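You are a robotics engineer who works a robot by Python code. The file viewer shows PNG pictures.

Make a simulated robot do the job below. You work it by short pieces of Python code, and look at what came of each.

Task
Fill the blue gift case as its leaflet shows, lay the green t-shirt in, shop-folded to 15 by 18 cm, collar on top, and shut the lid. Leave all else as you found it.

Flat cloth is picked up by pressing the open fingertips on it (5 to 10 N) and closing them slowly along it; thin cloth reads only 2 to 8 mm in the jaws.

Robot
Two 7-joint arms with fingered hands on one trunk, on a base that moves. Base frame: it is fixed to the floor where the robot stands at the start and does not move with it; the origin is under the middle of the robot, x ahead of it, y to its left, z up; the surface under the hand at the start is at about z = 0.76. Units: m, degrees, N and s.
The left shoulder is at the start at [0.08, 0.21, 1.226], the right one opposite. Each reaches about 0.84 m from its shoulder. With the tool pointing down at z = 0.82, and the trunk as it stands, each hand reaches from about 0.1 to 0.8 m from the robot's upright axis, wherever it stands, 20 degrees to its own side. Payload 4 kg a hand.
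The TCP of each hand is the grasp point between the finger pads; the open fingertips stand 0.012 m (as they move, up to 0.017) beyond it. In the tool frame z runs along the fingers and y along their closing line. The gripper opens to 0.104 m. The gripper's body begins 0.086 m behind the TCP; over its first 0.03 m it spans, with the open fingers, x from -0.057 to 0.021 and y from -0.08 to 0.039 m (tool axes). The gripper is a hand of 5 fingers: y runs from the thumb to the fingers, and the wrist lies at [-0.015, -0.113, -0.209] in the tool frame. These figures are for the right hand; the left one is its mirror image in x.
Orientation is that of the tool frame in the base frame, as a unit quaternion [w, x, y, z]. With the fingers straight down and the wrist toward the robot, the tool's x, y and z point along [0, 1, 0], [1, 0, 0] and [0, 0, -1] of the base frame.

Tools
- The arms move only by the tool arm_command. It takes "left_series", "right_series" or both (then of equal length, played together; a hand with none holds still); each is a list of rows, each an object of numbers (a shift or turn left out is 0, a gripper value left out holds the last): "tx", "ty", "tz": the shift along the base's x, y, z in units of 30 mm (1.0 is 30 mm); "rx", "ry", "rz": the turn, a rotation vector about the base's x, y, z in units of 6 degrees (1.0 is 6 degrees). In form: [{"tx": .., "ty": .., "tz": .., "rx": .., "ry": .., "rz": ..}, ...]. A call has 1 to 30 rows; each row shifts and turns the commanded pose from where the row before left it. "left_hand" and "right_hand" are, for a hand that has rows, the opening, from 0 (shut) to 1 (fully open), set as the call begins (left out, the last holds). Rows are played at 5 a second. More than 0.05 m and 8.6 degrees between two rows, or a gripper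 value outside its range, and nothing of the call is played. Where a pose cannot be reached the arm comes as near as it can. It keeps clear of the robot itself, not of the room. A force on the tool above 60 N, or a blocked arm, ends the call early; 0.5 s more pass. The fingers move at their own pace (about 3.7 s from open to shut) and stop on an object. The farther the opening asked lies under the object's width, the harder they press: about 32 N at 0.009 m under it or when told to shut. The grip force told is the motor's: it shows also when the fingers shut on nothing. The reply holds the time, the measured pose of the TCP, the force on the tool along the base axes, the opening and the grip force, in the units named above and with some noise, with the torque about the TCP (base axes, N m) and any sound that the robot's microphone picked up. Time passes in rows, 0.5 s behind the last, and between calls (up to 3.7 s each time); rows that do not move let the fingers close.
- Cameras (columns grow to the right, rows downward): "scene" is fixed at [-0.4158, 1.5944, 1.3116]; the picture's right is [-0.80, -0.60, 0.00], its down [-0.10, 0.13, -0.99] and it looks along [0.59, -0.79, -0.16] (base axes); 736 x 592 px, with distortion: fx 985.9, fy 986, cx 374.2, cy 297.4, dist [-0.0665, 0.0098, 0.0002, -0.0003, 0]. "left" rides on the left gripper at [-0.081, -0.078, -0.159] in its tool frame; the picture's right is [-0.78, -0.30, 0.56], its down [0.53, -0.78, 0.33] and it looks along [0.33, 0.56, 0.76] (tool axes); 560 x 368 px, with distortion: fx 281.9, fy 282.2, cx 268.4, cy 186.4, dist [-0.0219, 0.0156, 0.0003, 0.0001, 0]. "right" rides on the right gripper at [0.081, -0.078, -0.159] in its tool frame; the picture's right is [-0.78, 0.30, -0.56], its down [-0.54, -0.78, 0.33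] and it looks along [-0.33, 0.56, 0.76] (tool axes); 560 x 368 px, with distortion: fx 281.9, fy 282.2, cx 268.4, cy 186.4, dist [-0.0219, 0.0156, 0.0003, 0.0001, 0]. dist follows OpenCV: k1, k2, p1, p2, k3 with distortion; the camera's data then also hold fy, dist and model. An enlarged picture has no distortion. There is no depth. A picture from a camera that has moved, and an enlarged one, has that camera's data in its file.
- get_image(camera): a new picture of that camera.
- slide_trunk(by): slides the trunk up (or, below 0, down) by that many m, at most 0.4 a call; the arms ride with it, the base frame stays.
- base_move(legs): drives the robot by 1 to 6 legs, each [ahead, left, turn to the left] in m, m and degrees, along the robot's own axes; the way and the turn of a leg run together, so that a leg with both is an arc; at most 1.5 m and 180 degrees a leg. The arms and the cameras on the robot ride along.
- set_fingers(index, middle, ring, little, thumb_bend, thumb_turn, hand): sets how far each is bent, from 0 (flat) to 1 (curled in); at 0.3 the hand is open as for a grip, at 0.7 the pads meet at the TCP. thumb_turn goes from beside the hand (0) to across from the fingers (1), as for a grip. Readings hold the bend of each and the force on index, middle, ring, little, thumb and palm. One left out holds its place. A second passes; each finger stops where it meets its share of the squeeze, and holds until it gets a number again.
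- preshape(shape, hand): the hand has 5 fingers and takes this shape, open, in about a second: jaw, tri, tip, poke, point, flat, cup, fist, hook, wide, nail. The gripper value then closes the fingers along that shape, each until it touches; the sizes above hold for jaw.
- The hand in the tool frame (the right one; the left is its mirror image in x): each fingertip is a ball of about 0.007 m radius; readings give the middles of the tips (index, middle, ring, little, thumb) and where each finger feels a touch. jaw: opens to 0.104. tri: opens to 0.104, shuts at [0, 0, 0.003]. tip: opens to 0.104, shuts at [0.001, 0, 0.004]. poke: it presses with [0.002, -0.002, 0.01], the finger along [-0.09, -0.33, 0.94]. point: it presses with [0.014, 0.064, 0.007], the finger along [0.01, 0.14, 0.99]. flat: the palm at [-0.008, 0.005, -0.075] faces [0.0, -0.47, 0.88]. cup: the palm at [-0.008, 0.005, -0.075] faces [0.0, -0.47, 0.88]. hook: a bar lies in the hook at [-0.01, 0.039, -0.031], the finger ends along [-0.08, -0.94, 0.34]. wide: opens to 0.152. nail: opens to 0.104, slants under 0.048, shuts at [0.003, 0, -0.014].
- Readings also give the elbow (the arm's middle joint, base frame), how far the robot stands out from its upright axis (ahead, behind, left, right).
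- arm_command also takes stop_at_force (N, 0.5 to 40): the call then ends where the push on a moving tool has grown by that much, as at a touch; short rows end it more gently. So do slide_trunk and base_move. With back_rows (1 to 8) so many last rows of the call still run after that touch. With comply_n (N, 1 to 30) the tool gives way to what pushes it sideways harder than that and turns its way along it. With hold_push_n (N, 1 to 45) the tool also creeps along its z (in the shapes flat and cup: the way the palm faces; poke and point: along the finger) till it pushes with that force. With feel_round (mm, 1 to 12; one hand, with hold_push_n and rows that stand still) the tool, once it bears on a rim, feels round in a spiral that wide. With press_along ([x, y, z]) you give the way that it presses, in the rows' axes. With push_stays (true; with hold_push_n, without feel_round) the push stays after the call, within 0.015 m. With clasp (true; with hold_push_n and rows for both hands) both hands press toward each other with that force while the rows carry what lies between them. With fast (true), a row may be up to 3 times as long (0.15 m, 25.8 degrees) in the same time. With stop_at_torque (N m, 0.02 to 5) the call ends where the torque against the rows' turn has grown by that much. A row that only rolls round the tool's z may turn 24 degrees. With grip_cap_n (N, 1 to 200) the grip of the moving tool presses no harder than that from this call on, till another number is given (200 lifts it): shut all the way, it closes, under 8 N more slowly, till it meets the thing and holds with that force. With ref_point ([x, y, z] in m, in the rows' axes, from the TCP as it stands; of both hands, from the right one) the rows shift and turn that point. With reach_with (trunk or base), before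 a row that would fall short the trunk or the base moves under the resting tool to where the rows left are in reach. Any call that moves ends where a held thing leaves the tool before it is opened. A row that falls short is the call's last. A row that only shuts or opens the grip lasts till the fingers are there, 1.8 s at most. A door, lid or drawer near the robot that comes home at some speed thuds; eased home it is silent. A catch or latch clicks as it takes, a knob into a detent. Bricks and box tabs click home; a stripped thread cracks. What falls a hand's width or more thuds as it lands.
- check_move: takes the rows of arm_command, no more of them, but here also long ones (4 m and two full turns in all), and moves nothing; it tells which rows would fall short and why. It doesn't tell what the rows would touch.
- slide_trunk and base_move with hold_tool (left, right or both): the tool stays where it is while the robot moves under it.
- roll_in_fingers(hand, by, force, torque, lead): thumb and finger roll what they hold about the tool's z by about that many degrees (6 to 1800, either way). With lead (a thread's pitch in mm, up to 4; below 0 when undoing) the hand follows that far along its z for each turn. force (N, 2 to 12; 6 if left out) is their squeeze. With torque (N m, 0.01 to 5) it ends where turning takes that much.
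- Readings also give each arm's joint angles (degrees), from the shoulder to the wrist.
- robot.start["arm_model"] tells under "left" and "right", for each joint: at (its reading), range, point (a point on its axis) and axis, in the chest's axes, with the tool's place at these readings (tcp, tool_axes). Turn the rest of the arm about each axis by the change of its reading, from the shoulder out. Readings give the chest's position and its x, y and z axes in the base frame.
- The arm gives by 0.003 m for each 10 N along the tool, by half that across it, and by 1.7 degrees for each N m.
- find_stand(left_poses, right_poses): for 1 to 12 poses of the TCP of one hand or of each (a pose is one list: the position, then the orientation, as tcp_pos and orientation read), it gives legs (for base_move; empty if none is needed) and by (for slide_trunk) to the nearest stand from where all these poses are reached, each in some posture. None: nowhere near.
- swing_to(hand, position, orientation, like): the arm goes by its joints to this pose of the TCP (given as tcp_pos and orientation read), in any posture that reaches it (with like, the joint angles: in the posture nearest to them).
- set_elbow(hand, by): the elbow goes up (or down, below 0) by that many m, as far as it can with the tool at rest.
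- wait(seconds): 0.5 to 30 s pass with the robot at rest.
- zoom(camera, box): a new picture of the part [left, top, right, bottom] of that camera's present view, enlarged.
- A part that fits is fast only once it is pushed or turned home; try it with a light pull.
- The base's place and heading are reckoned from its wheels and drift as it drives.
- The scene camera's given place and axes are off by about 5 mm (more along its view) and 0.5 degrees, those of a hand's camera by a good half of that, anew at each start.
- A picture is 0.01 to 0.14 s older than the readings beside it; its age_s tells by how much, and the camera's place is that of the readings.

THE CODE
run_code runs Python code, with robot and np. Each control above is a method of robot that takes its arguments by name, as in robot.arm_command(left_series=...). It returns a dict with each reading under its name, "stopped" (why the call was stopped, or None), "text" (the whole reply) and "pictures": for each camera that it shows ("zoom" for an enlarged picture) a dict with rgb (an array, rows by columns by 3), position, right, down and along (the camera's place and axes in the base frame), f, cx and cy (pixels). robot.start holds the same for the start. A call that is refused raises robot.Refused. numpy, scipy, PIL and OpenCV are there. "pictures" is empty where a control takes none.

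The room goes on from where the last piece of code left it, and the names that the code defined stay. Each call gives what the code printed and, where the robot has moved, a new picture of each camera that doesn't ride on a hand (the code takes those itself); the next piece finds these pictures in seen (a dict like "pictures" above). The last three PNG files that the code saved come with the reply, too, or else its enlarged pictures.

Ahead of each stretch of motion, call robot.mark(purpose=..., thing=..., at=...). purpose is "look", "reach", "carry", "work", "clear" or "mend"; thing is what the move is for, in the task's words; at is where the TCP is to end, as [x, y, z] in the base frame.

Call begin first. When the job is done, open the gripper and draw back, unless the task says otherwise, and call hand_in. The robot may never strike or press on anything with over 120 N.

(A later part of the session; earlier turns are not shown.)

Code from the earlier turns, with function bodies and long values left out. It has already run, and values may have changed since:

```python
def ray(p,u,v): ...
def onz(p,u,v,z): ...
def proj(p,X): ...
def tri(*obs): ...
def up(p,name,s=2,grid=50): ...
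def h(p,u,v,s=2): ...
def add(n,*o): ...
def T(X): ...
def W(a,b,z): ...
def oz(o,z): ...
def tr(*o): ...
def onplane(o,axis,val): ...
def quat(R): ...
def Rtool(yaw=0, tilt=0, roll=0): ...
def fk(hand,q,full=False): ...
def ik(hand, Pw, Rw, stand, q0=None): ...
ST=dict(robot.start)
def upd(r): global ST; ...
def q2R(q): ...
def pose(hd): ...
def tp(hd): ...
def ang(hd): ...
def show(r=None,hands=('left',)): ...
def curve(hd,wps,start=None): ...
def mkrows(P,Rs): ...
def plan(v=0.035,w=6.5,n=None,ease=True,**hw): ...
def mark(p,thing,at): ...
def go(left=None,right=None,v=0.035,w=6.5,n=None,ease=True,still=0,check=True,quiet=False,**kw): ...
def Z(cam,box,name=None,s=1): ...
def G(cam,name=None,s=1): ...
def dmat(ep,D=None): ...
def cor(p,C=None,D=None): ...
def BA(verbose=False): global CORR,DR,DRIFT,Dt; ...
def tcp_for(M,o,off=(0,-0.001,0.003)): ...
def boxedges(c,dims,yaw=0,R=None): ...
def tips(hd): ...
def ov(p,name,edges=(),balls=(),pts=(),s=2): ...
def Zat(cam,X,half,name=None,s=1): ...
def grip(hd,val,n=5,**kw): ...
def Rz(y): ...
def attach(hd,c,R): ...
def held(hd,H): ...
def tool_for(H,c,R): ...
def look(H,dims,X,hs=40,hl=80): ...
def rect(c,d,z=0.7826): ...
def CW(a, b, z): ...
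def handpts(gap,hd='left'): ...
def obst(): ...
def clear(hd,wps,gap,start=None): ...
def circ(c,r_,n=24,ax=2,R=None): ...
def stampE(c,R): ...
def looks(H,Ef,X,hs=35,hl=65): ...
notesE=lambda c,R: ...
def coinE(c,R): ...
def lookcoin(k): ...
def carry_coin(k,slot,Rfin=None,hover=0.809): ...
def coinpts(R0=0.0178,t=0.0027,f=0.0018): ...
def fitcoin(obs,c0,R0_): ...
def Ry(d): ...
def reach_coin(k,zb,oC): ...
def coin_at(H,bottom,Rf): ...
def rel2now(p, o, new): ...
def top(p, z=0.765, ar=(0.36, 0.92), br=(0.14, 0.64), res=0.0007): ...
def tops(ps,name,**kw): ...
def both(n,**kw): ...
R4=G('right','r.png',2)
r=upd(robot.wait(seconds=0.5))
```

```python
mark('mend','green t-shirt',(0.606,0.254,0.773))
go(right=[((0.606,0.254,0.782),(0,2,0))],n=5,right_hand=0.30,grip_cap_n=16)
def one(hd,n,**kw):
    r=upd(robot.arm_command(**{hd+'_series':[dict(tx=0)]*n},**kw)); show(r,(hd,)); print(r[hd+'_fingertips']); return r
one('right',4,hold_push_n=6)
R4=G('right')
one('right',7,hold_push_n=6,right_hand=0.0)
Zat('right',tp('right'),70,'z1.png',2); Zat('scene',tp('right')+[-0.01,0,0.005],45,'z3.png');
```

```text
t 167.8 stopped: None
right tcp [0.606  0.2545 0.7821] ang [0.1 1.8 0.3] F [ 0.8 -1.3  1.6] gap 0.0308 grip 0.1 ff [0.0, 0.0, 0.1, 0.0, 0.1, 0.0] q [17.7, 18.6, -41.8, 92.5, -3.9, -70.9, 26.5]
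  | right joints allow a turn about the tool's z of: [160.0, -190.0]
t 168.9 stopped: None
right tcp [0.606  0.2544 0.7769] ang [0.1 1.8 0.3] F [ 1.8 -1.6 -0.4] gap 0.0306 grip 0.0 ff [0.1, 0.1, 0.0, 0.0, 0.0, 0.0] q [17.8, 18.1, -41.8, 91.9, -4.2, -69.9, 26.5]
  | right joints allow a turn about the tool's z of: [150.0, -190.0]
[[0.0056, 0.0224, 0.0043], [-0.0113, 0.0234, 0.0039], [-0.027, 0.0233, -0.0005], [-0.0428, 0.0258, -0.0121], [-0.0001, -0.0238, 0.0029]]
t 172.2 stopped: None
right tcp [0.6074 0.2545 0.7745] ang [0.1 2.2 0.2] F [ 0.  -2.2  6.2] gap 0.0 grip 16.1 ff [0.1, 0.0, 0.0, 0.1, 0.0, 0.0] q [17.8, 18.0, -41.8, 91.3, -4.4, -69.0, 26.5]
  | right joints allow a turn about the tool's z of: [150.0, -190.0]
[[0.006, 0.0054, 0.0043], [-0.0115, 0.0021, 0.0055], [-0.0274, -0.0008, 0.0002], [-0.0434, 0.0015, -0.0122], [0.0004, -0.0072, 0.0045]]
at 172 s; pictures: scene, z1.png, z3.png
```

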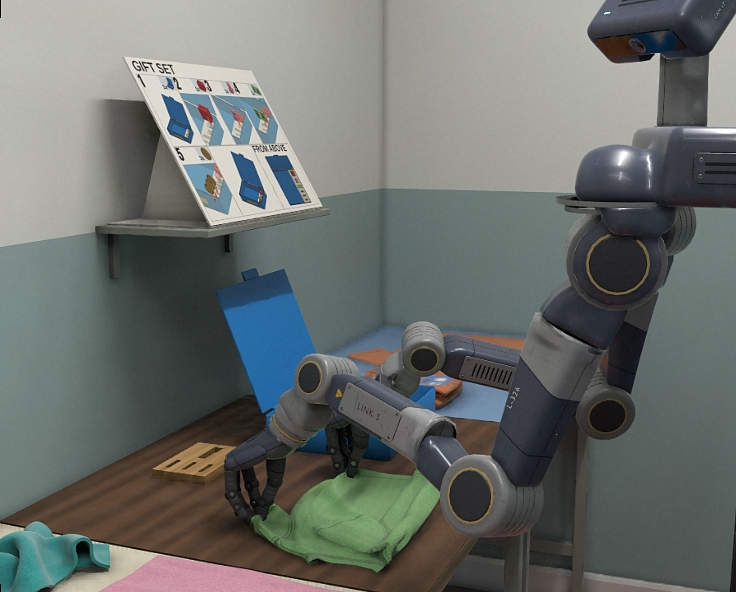

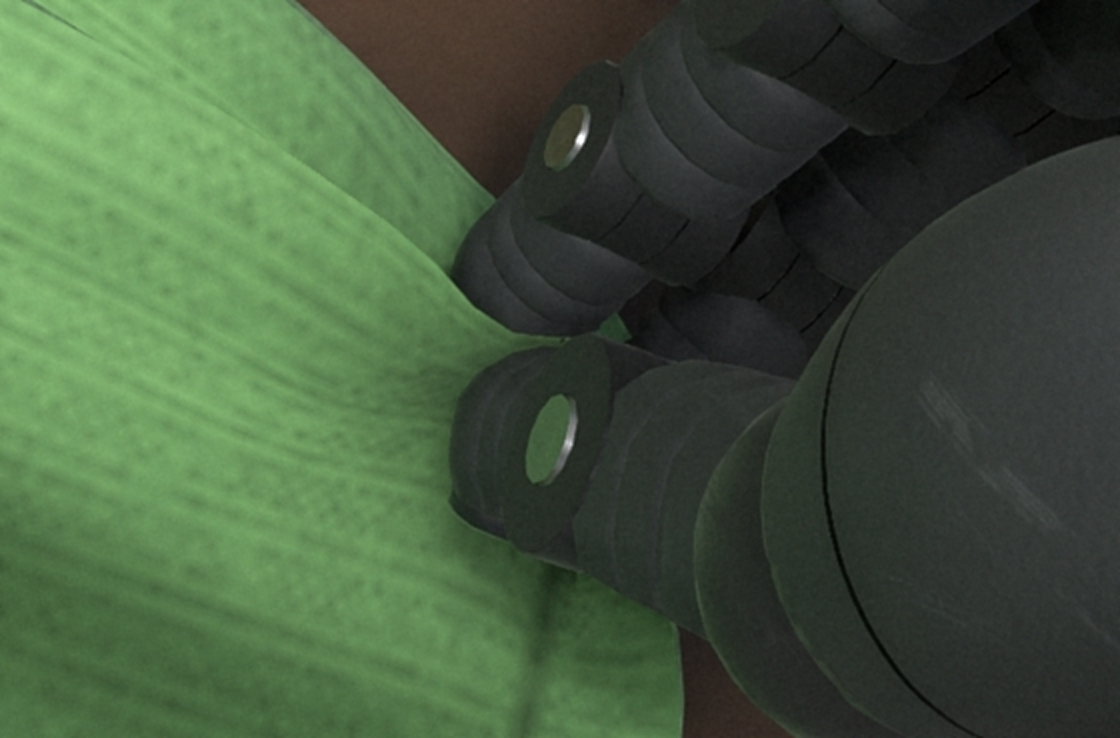

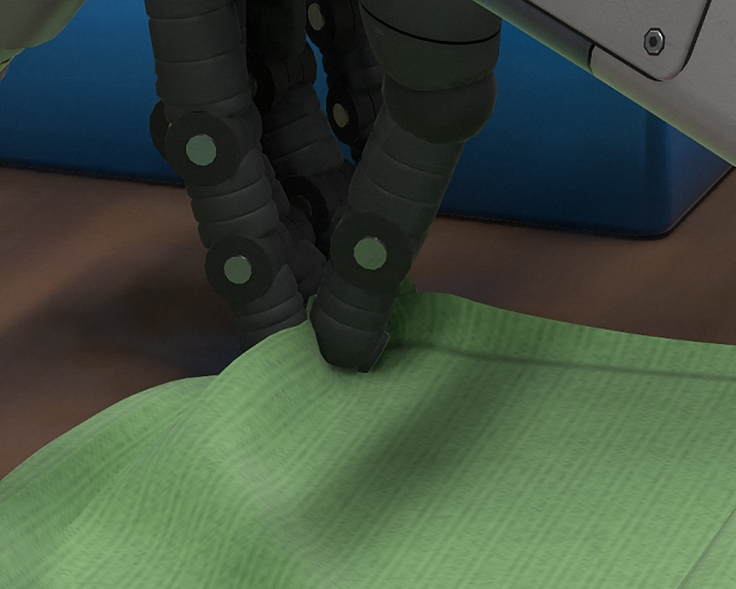

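```python
mark('work','green t-shirt',(0.50,0.464,0.79))
go(left=[((0.648,0.464,0.81),(0,5,0)),((0.605,0.464,0.845),(0,14,0))],right=[((0.603,0.254,0.792),(0,6,0)),((0.585,0.254,0.804),(0,14,0))],v=0.014)
S4=Z('scene',[200,430,490,592],'z1.png',2)
L4=G('left','l.png',2); R4=G('right','r.png',2)
```

```text
t 174.5 stopped: None
left tcp [0.605  0.4636 0.8445] ang [ 0.1 14.2 -0.1] F [ 2.5  0.3 -2.6] gap 0.0 grip 2.8 ff [0.0, 0.0, 0.0, 0.0, 0.1, 0.0] q [16.8, 12.2, -39.0, 104.9, -12.8, -67.3, 25.0]
right tcp [0.5842 0.2533 0.8007] ang [-0.2 13.8 -0.3] F [ 1.7 -2.   0.2] gap 0.0 grip 15.7 ff [0.1, 0.1, 0.0, 0.1, 0.0, 0.0] q [21.0, 4.2, -42.4, 103.0, -17.2, -59.1, 24.9]
  | left joints allow a turn about the tool's z of: [220.0, -180.0]
  | right joints allow a turn about the tool's z of: [180.0, -230.0]
at 175 s; pictures: scene, z1.png, l.png, r.png
```

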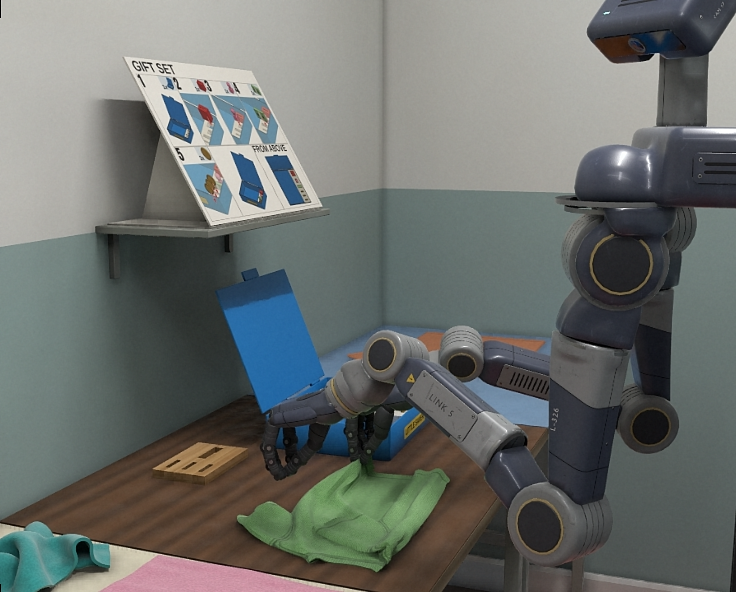

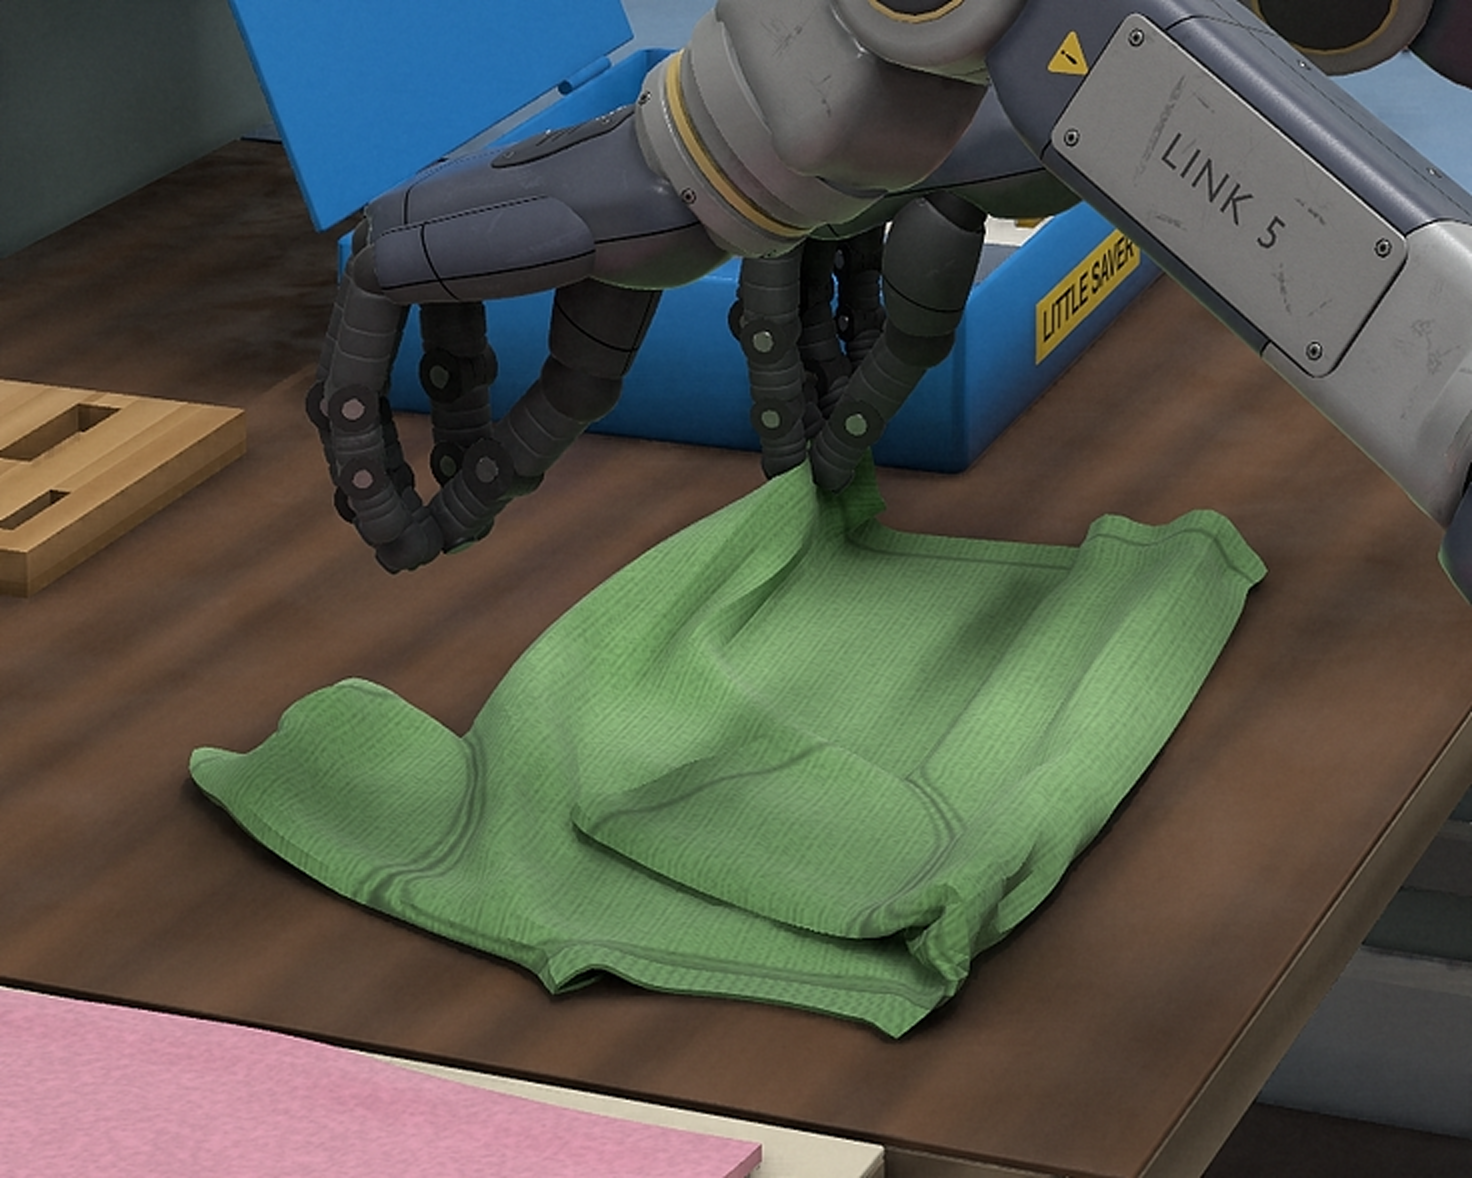

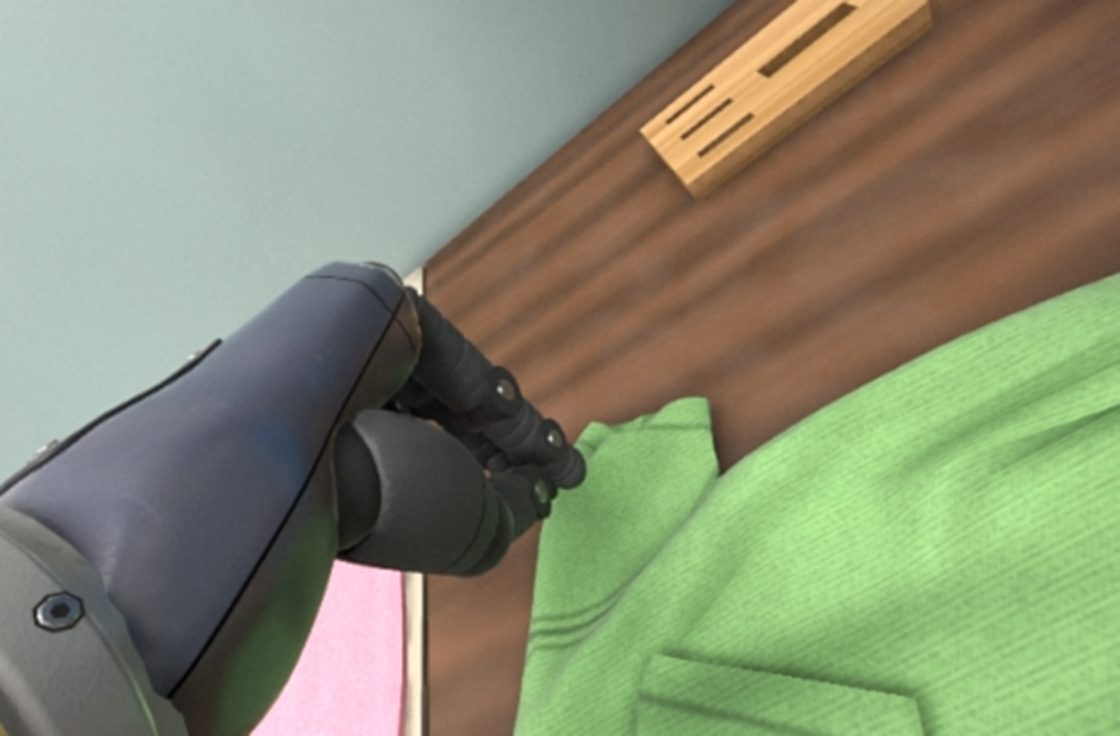

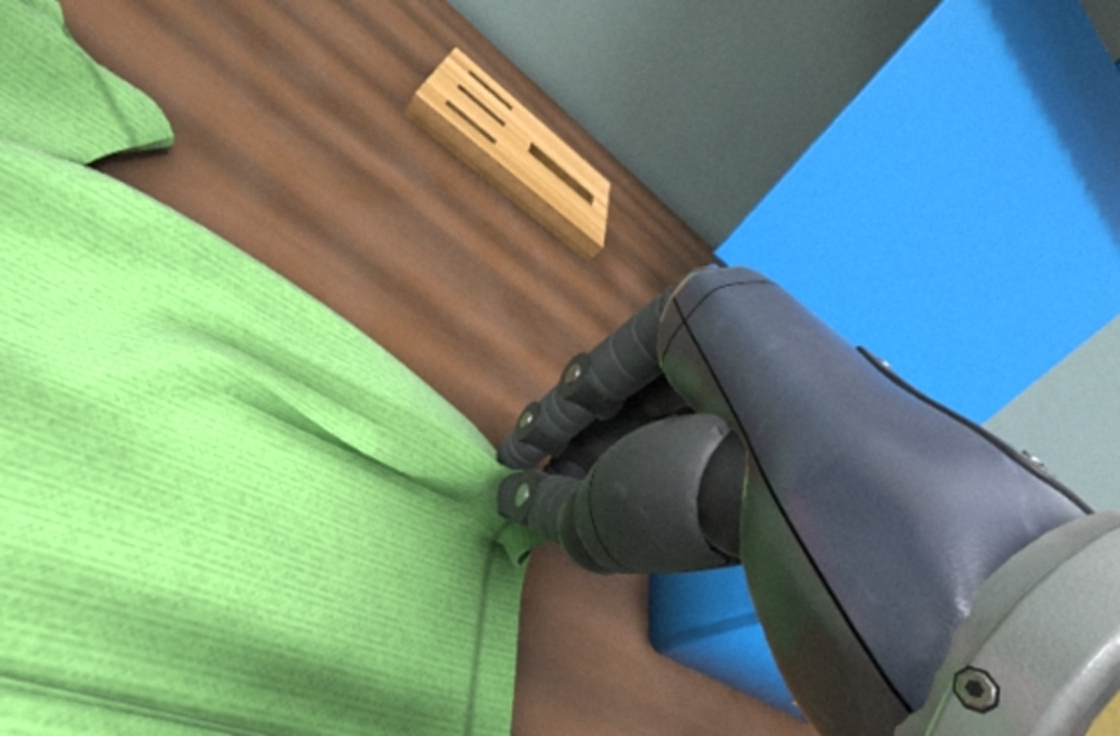

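```python
tops([L4,R4],'t.png',z=0.768,ar=(0.40,0.76),br=(0.18,0.62),res=0.0006)
print('tip',tr(h(L4,592,421),h(S4,196,750)),'corner',tr(h(L4,707,398),h(S4,350,679),h(R4,172,143)),'armpit',tr(h(L4,720,476),h(S4,470,738),h(R4,85,165)))
for n,a,b in [('hem near',(1355,630),(1266,572)),('mid',(1160,870),(1085,845)),('collar N',(945,1068),(897,1036)),('collar F',(628,1021),(555,994))]:
    print(n,oz(h(S3_ if 'S3_' in globals() else S4,*b),0.768))
print(ST['left_fingertips'])
```

```text
tip (array([0.6844, 0.4751, 0.7714]), [0.0002, 0.0002]) corner (array([0.662 , 0.4168, 0.7704]), [0.0019, 0.0048, 0.003]) armpit (array([0.6242, 0.4258, 0.7665]), [0.0019, 0.0022, 0.0034])
hem near [0.4464 0.2204 0.768 ]
mid [0.4303 0.4413 0.768 ]
collar N [0.4356 0.569  0.768 ]
collar F [0.5249 0.5774 0.768 ]
[[-0.0074, -0.0006, 0.0031], [0.0121, 0.0065, 0.0055], [0.029, 0.0033, 0.0007], [0.0436, 0.0054, -0.0121], [0.0027, -0.0003, -0.0005]]
at 175 s; pictures: t.png
```

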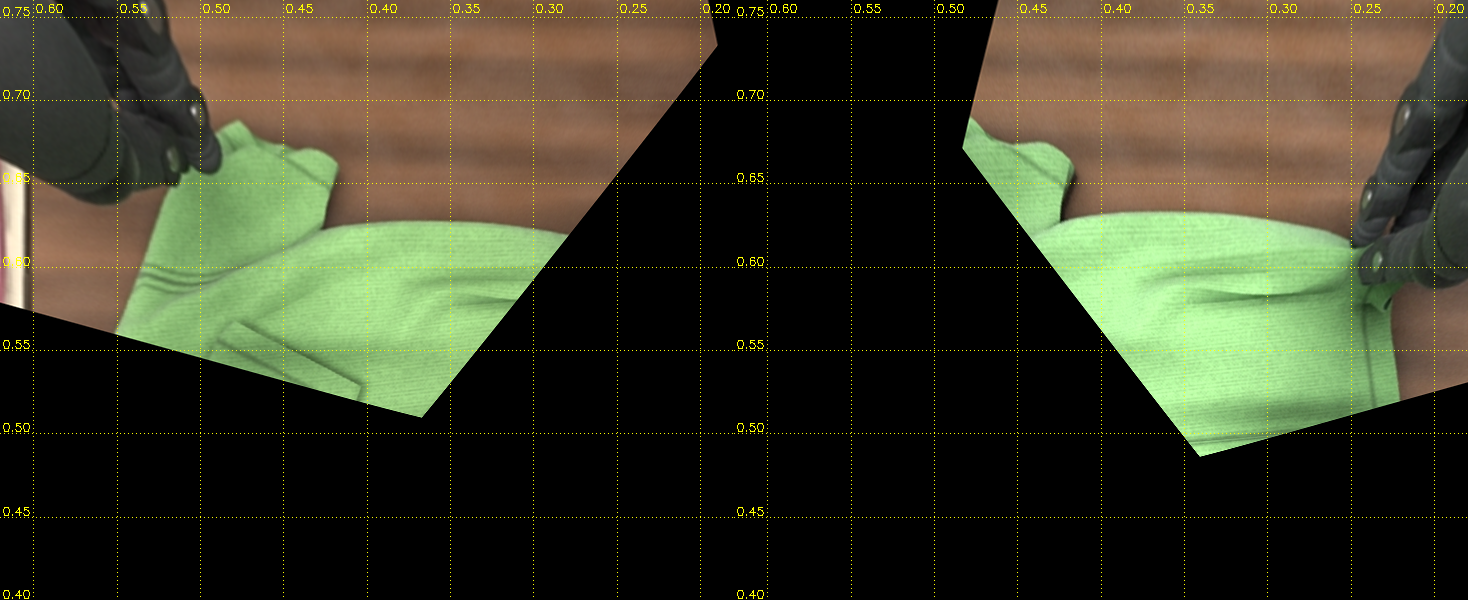

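```python
mark('mend','green t-shirt',(0.642,0.47,0.773))
go(left=[((0.632,0.469,0.812),(0,6,0)),((0.642,0.470,0.783),(0,2,0))],n=11,left_hand=0.40,grip_cap_n=16)
print(ST['left_fingertips'])
one('left',5,hold_push_n=6)
one('left',9,hold_push_n=6,left_hand=0.0)
Zat('left',tp('left'),90,'z1.png',2); Zat('scene',tp('left')+[-0.01,0,0.005],55,'z3.png');
```

```text
t 177.3 stopped: None
left tcp [0.6422 0.4707 0.7826] ang [0.1 2.1 0.1] F [ 0.2  0.5 -0.8] gap 0.0428 grip 0.1 ff [0.1, 0.1, 0.1, 0.0, 0.0, 0.0] q [14.0, 23.6, -36.2, 85.6, -1.8, -68.7, 24.8]
  | left joints allow a turn about the tool's z of: [140.0, -130.0]
[[-0.0068, 0.0264, 0.0041], [0.0112, 0.0282, 0.0051], [0.0286, 0.029, -0.0001], [0.0439, 0.0298, -0.0117], [-0.0004, -0.0284, 0.004]]
t 178.5 stopped: None
left tcp [0.6426 0.4702 0.7736] ang [ 0.1  2.2 -0.1] F [-0.9  0.5  6.6] gap 0.0432 grip 0.1 ff [0.0, 0.0, 0.0, 0.1, 0.0, 0.1] q [13.9, 23.1, -36.2, 84.2, -2.2, -66.8, 25.0]
  | left joints allow a turn about the tool's z of: [130.0, -120.0]
[[-0.0068, 0.0264, 0.0041], [0.0112, 0.0282, 0.0051], [0.0286, 0.029, -0.0001], [0.0439, 0.0298, -0.0117], [0.0014, -0.0294, 0.0021]]
t 182.9 stopped: None
left tcp [0.6433 0.4707 0.7738] ang [0.1 2.3 0. ] F [0.2 0.8 5.7] gap 0.0 grip 16.0 ff [0.1, 0.1, 0.0, 0.0, 0.1, 0.0] q [13.9, 23.2, -36.1, 84.2, -2.1, -66.7, 24.8]
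  | left joints allow a turn about the tool's z of: [130.0, -120.0]
[[-0.0077, 0.0035, 0.0039], [0.011, -0.0003, 0.0041], [0.0285, -0.0001, -0.0001], [0.043, 0.0017, -0.0119], [-0.0005, -0.0104, 0.0031]]
at 183 s; pictures: scene, z1.png, z3.png
```

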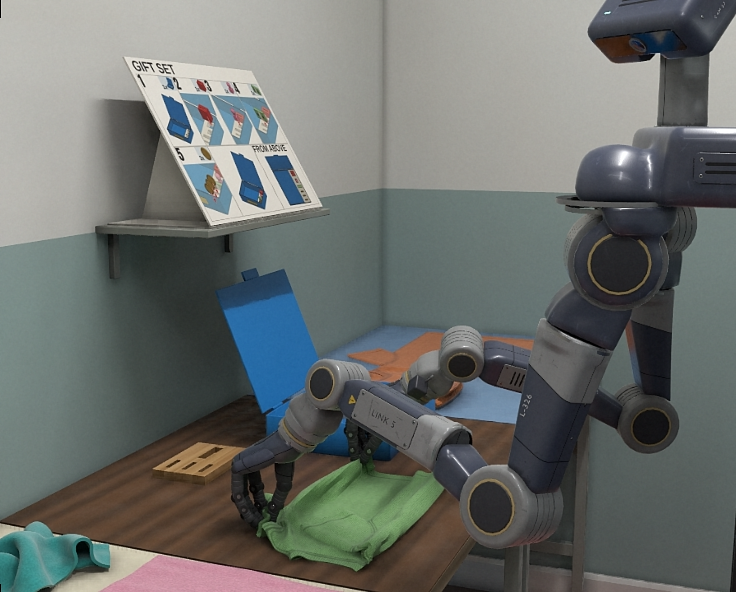

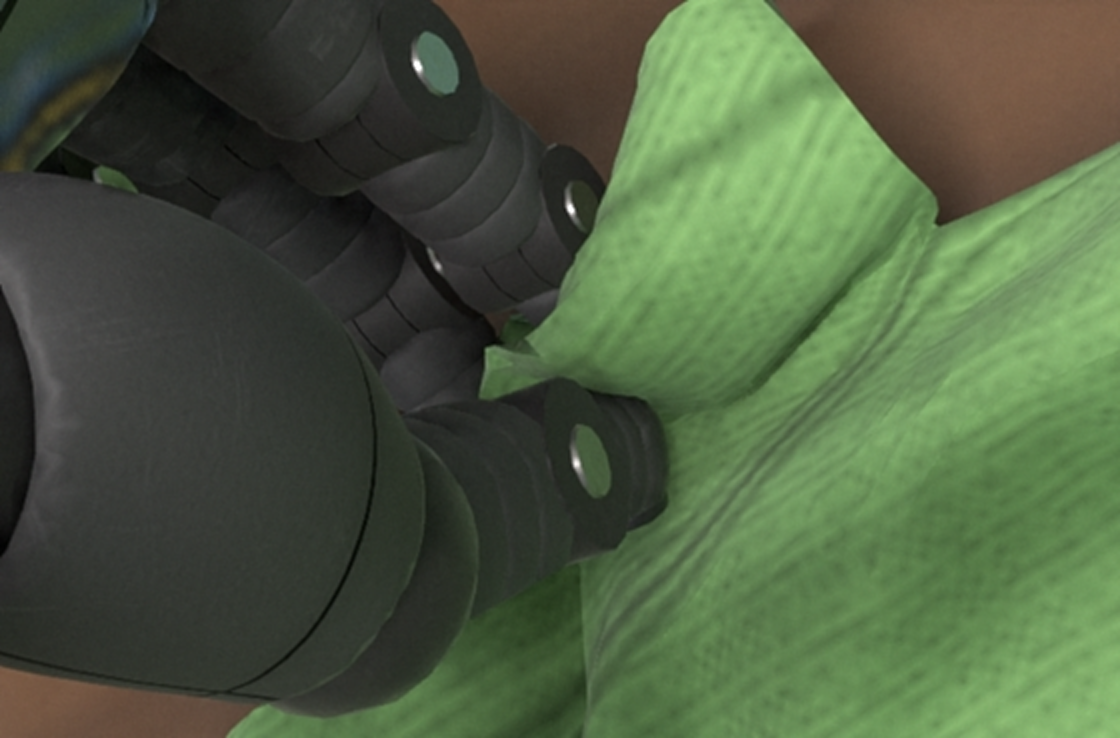

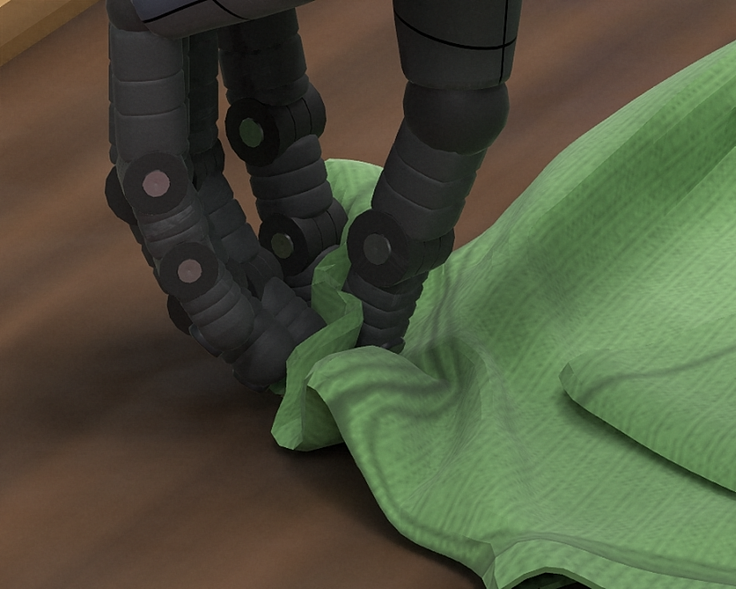

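```python
S5=Z('scene',[250,440,470,590],'z2.png',2)
tops([S5],'t.png',z=0.768,ar=(0.40,0.70),br=(0.18,0.62),res=0.0006)
```

```text
at 183 s; pictures: z2.png, t.png
```

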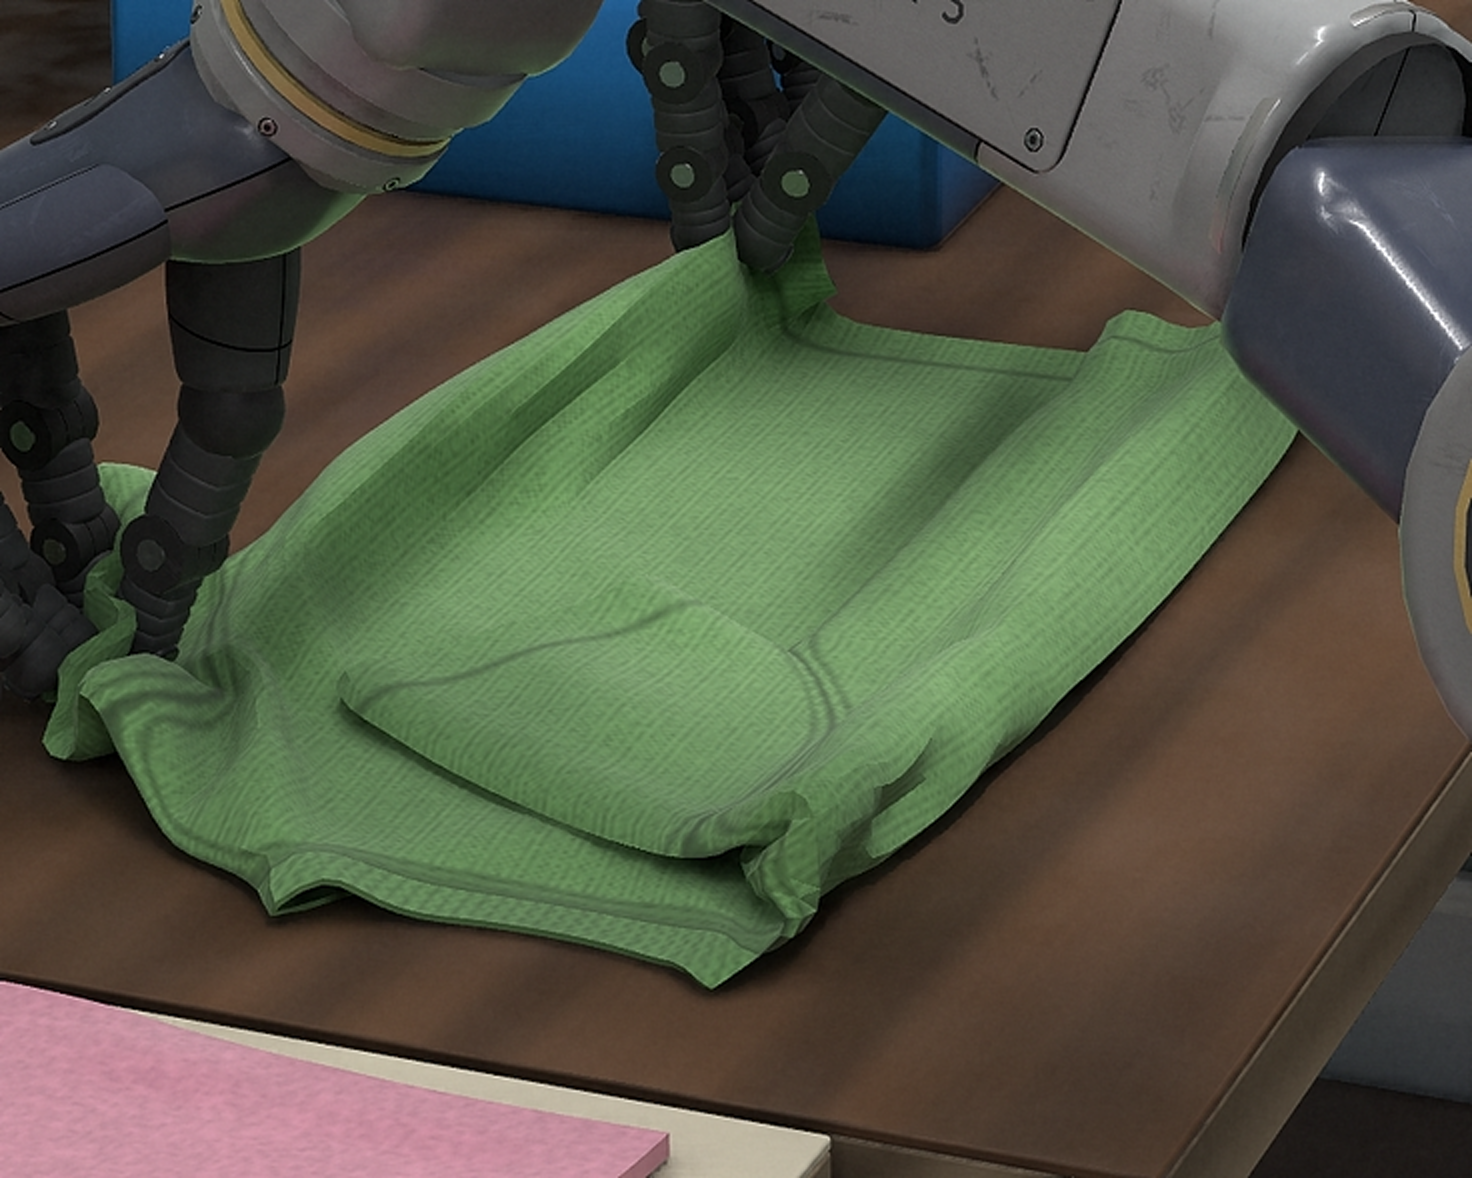

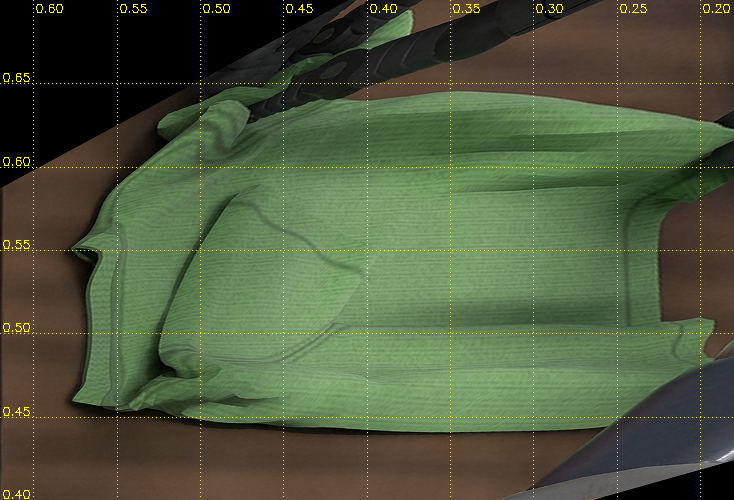

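```python
mark('work','green t-shirt',(0.548,0.47,0.797))
go(left=[((0.628,0.470,0.808),(0,8,0)),((0.59,0.471,0.838),(0,20,0)),((0.56,0.472,0.822),(0,29,0)),((0.546,0.472,0.800),(0,33,0))],
   right=[((0.58,0.253,0.804),(0,16,0)),((0.563,0.253,0.813),(0,24,0)),((0.548,0.253,0.803),(0,30,0)),((0.54,0.253,0.789),(0,34,0))],v=0.011)
S4=Z('scene',[250,440,470,590],'z1.png',2)
L4=G('left','l.png',2); R4=G('right','r.png',2)
```

```text
t 186.8 stopped: None
left tcp [0.5453 0.4725 0.795 ] ang [ 0.  32.6 -0. ] F [ 2.8 -0.3 -0.6] gap 0.0 grip 16.3 ff [0.1, 0.0, 0.0, 0.0, 0.1, 0.0] q [22.2, -21.7, -32.4, 106.2, -37.1, -20.1, 27.4]
right tcp [0.5398 0.2539 0.7889] ang [ 0.1 34.3  0.1] F [ 2.1 -3.6 -1. ] gap 0.0 grip 16.4 ff [0.0, 0.0, 0.0, 0.0, 0.1, 0.0] q [27.7, -24.8, -36.5, 104.3, -42.9, -14.6, 30.1]
  | left joints allow a turn about the tool's z of: [170.0, 0.0]
  | right joints allow a turn about the tool's z of: [0.0, -90.0]
at 187 s; pictures: scene, z1.png, l.png, r.png
```

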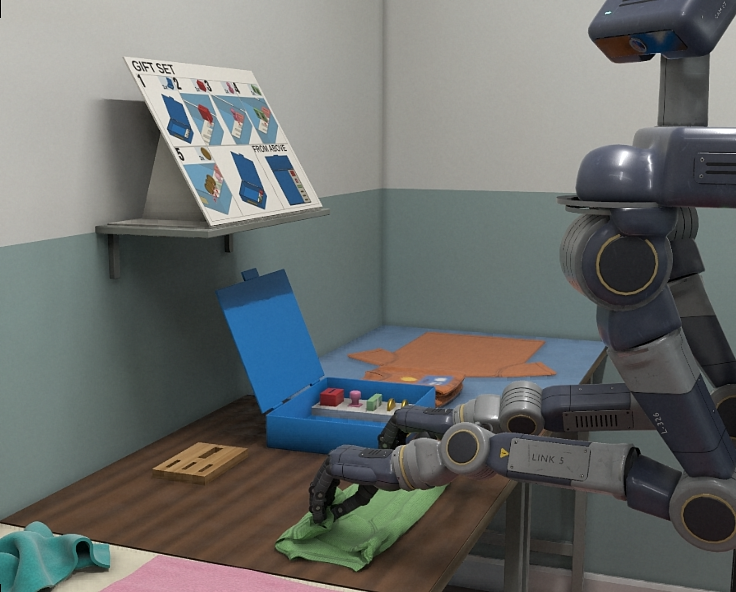

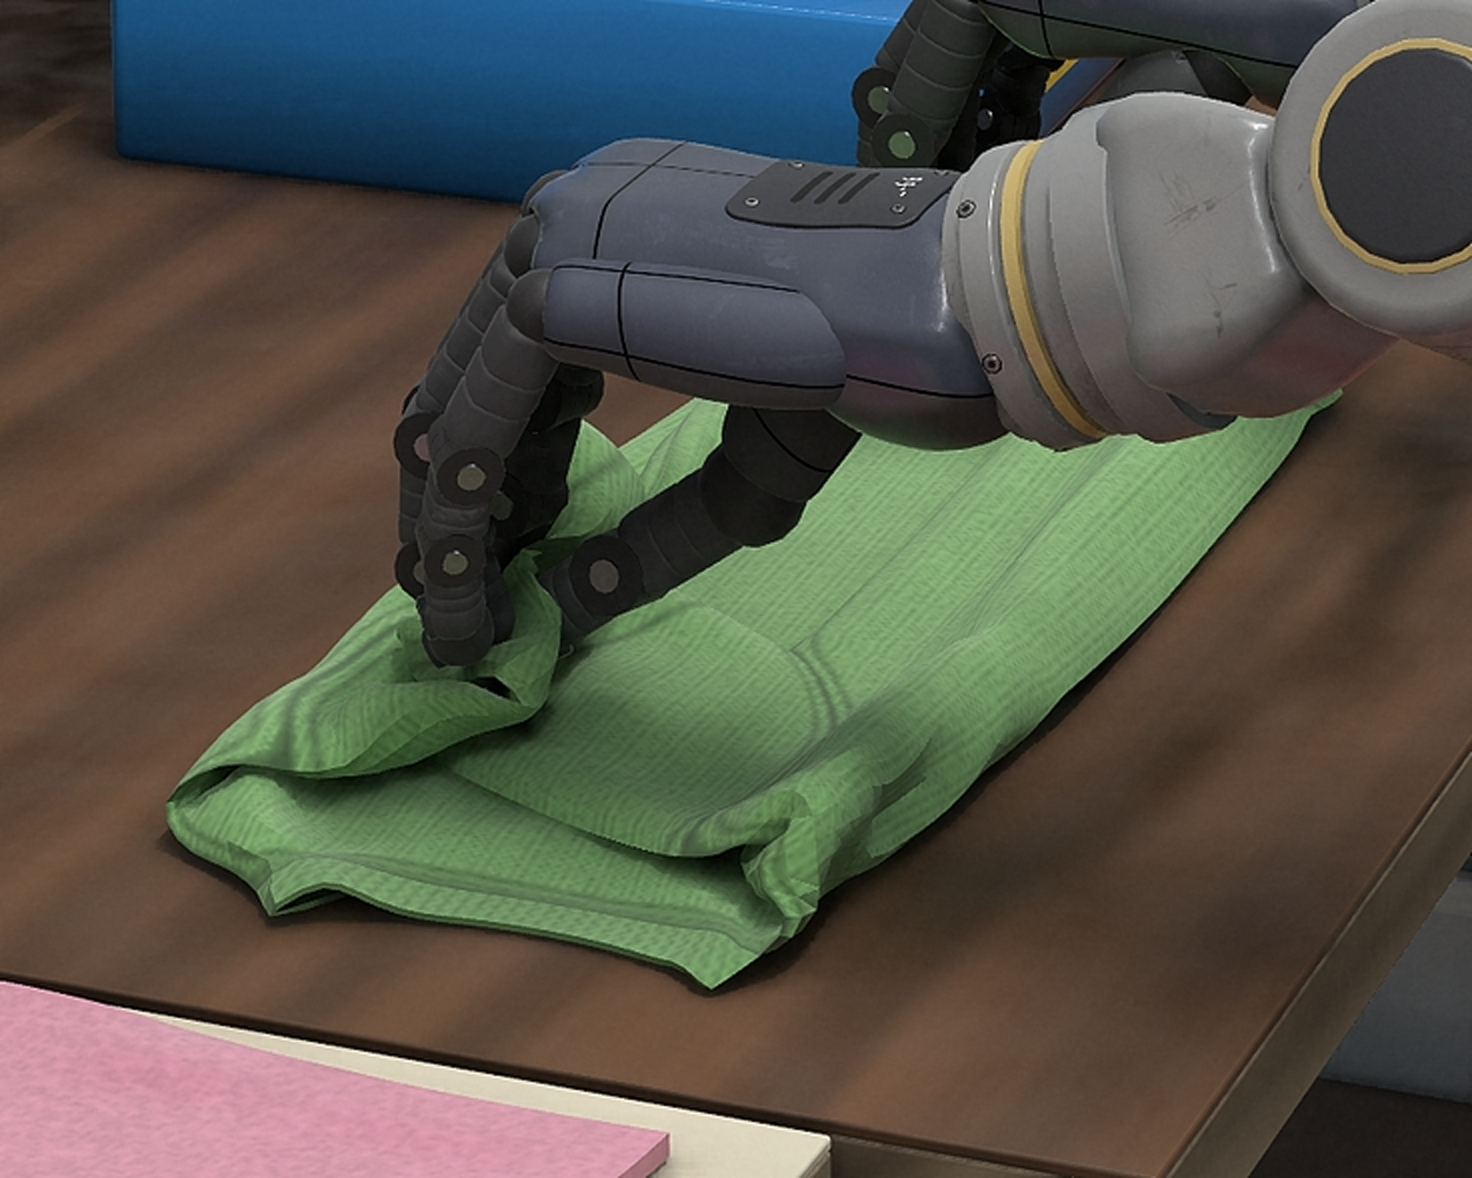

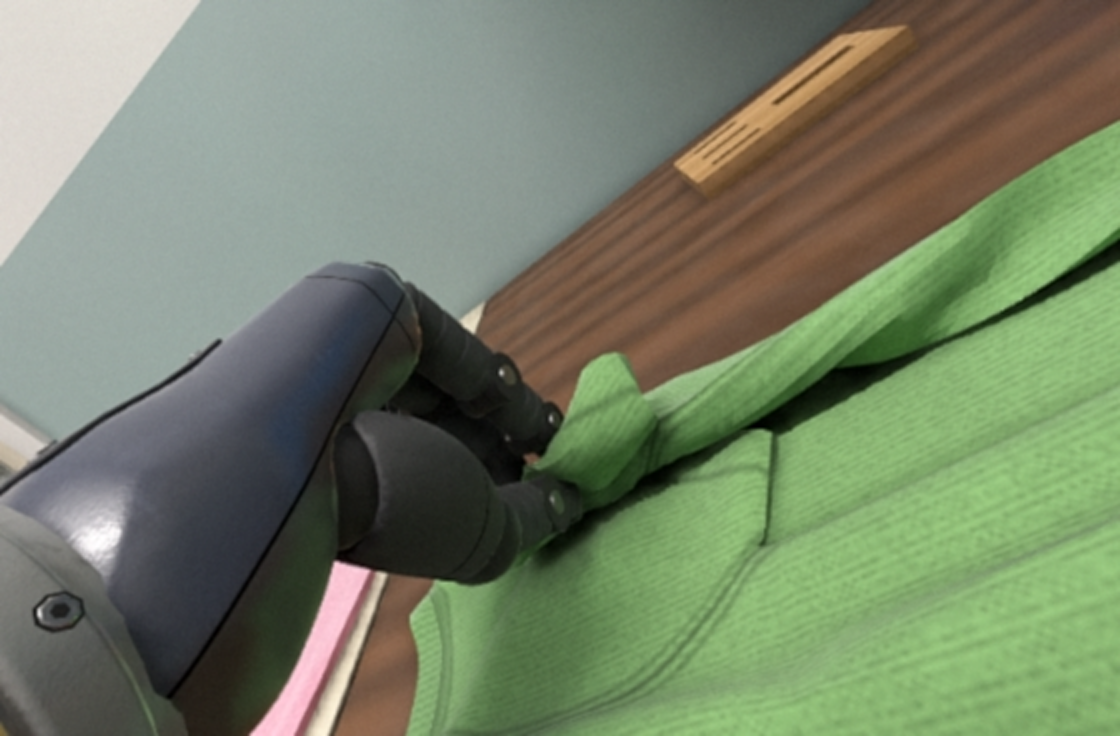

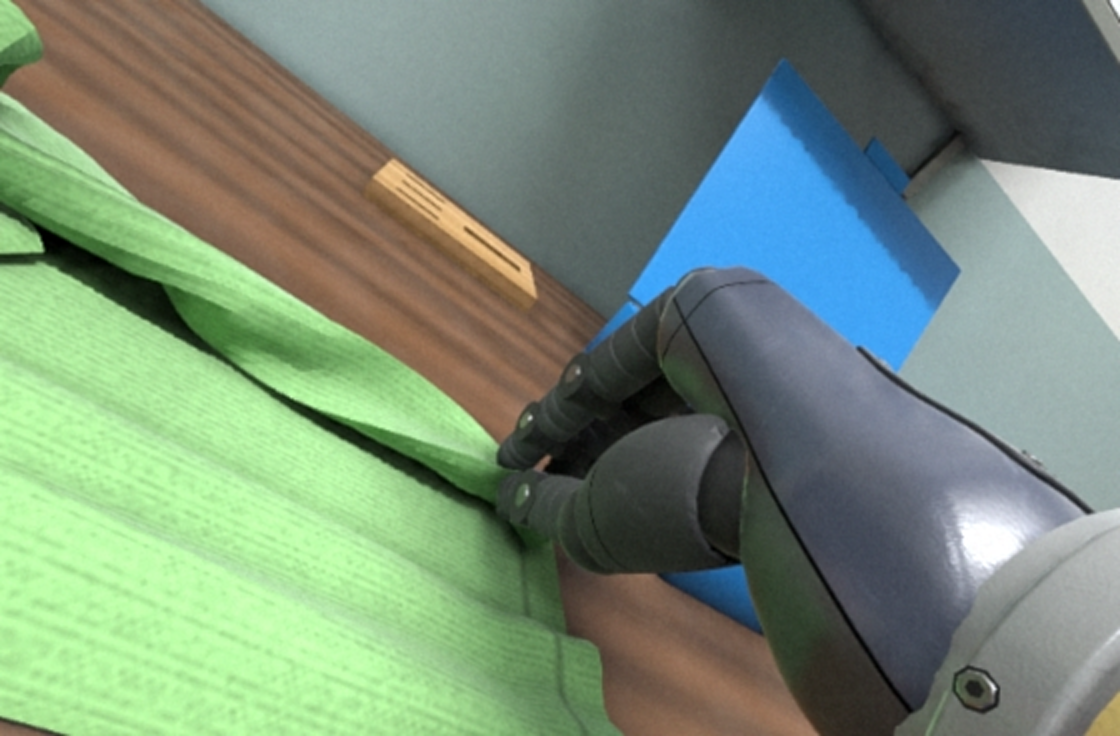

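```python
for z in (0.770,0.778):
    print(z,[oz(h(S4,*uv),z) for uv in [(167,810),(240,722),(310,668),(395,590),(620,445),(700,398)]])
tops([S4,L4,R4],'t.png',z=0.776,ar=(0.40,0.70),br=(0.18,0.62),res=0.0009)
print(tr(h(L4,834,367),h(R4,163,286)),tr(h(L4,615,353),h(R4,40,40),h(S4,585,422)))
```

```text
0.77 [array([0.5902, 0.5451, 0.77  ]), array([0.5961, 0.5004, 0.77  ]), array([0.595 , 0.4696, 0.77  ]), array([0.5965, 0.4241, 0.77  ]), array([0.5853, 0.326 , 0.77  ]), array([0.5799, 0.291 , 0.77  ])]
0.778 [array([0.5817, 0.5614, 0.778 ]), array([0.5875, 0.5174, 0.778 ]), array([0.5864, 0.4871, 0.778 ]), array([0.588 , 0.4422, 0.778 ]), array([0.5769, 0.3456, 0.778 ]), array([0.5715, 0.3111, 0.778 ])]
(array([0.5506, 0.3789, 0.7737]), [0.0006, 0.0006]) (array([0.5506, 0.4278, 0.8163]), [0.002, 0.0018, 0.0011])
at 187 s; pictures: t.png
```

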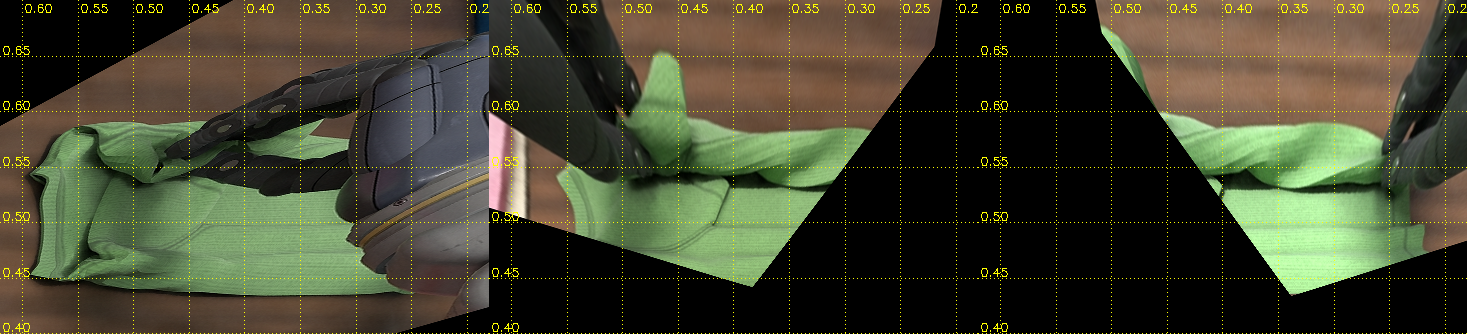

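```python
mark('clear','green t-shirt',(0.50,0.48,0.89))
go(left=[((0.543,0.472,0.802),(0,20,0))],right=[((0.538,0.253,0.796),(0,20,0))],n=5,left_hand=0.25,right_hand=0.25,quiet=True)
go(left=[((0.50,0.473,0.807),(0,15,0)),((0.485,0.485,0.84),(0,10,0)),((0.505,0.52,0.90),(0,0,0))],right=[((0.495,0.253,0.801),(0,15,0)),((0.48,0.252,0.835),(0,10,0)),((0.505,0.25,0.90),(0,0,0))],v=0.016)
S4=Z('scene',[250,440,470,590],'z1.png',2)
L4=G('left'); R4=G('right')
tops([L4,R4],'t.png',z=0.772,ar=(0.38,0.66),br=(0.18,0.62),res=0.0006)
```

```text
t 191.2 stopped: None
left tcp [0.5052 0.5201 0.8999] ang [ 0.1 -0.1 -0.2] F [ 0.1 -0.8 -1.3] gap 0.0271 grip 0.1 ff [0.0, 0.0, 0.0, 0.0, 0.0, 0.0] q [19.6, 13.4, -29.9, 125.2, -0.4, -100.4, 11.9]
right tcp [0.5049 0.2491 0.9003] ang [ 0.1 -0.  -0.2] F [-0.1 -1.3 -0.6] gap 0.0276 grip 0.2 ff [0.0, 0.0, 0.0, 0.0, 0.0, 0.1] q [17.8, 18.6, -43.5, 122.3, -3.9, -102.5, 25.8]
  | left joints allow a turn about the tool's z of: [230.0, -40.0]
  | right joints allow a turn about the tool's z of: [30.0, -240.0]
at 191 s; pictures: scene, z1.png, t.png
```

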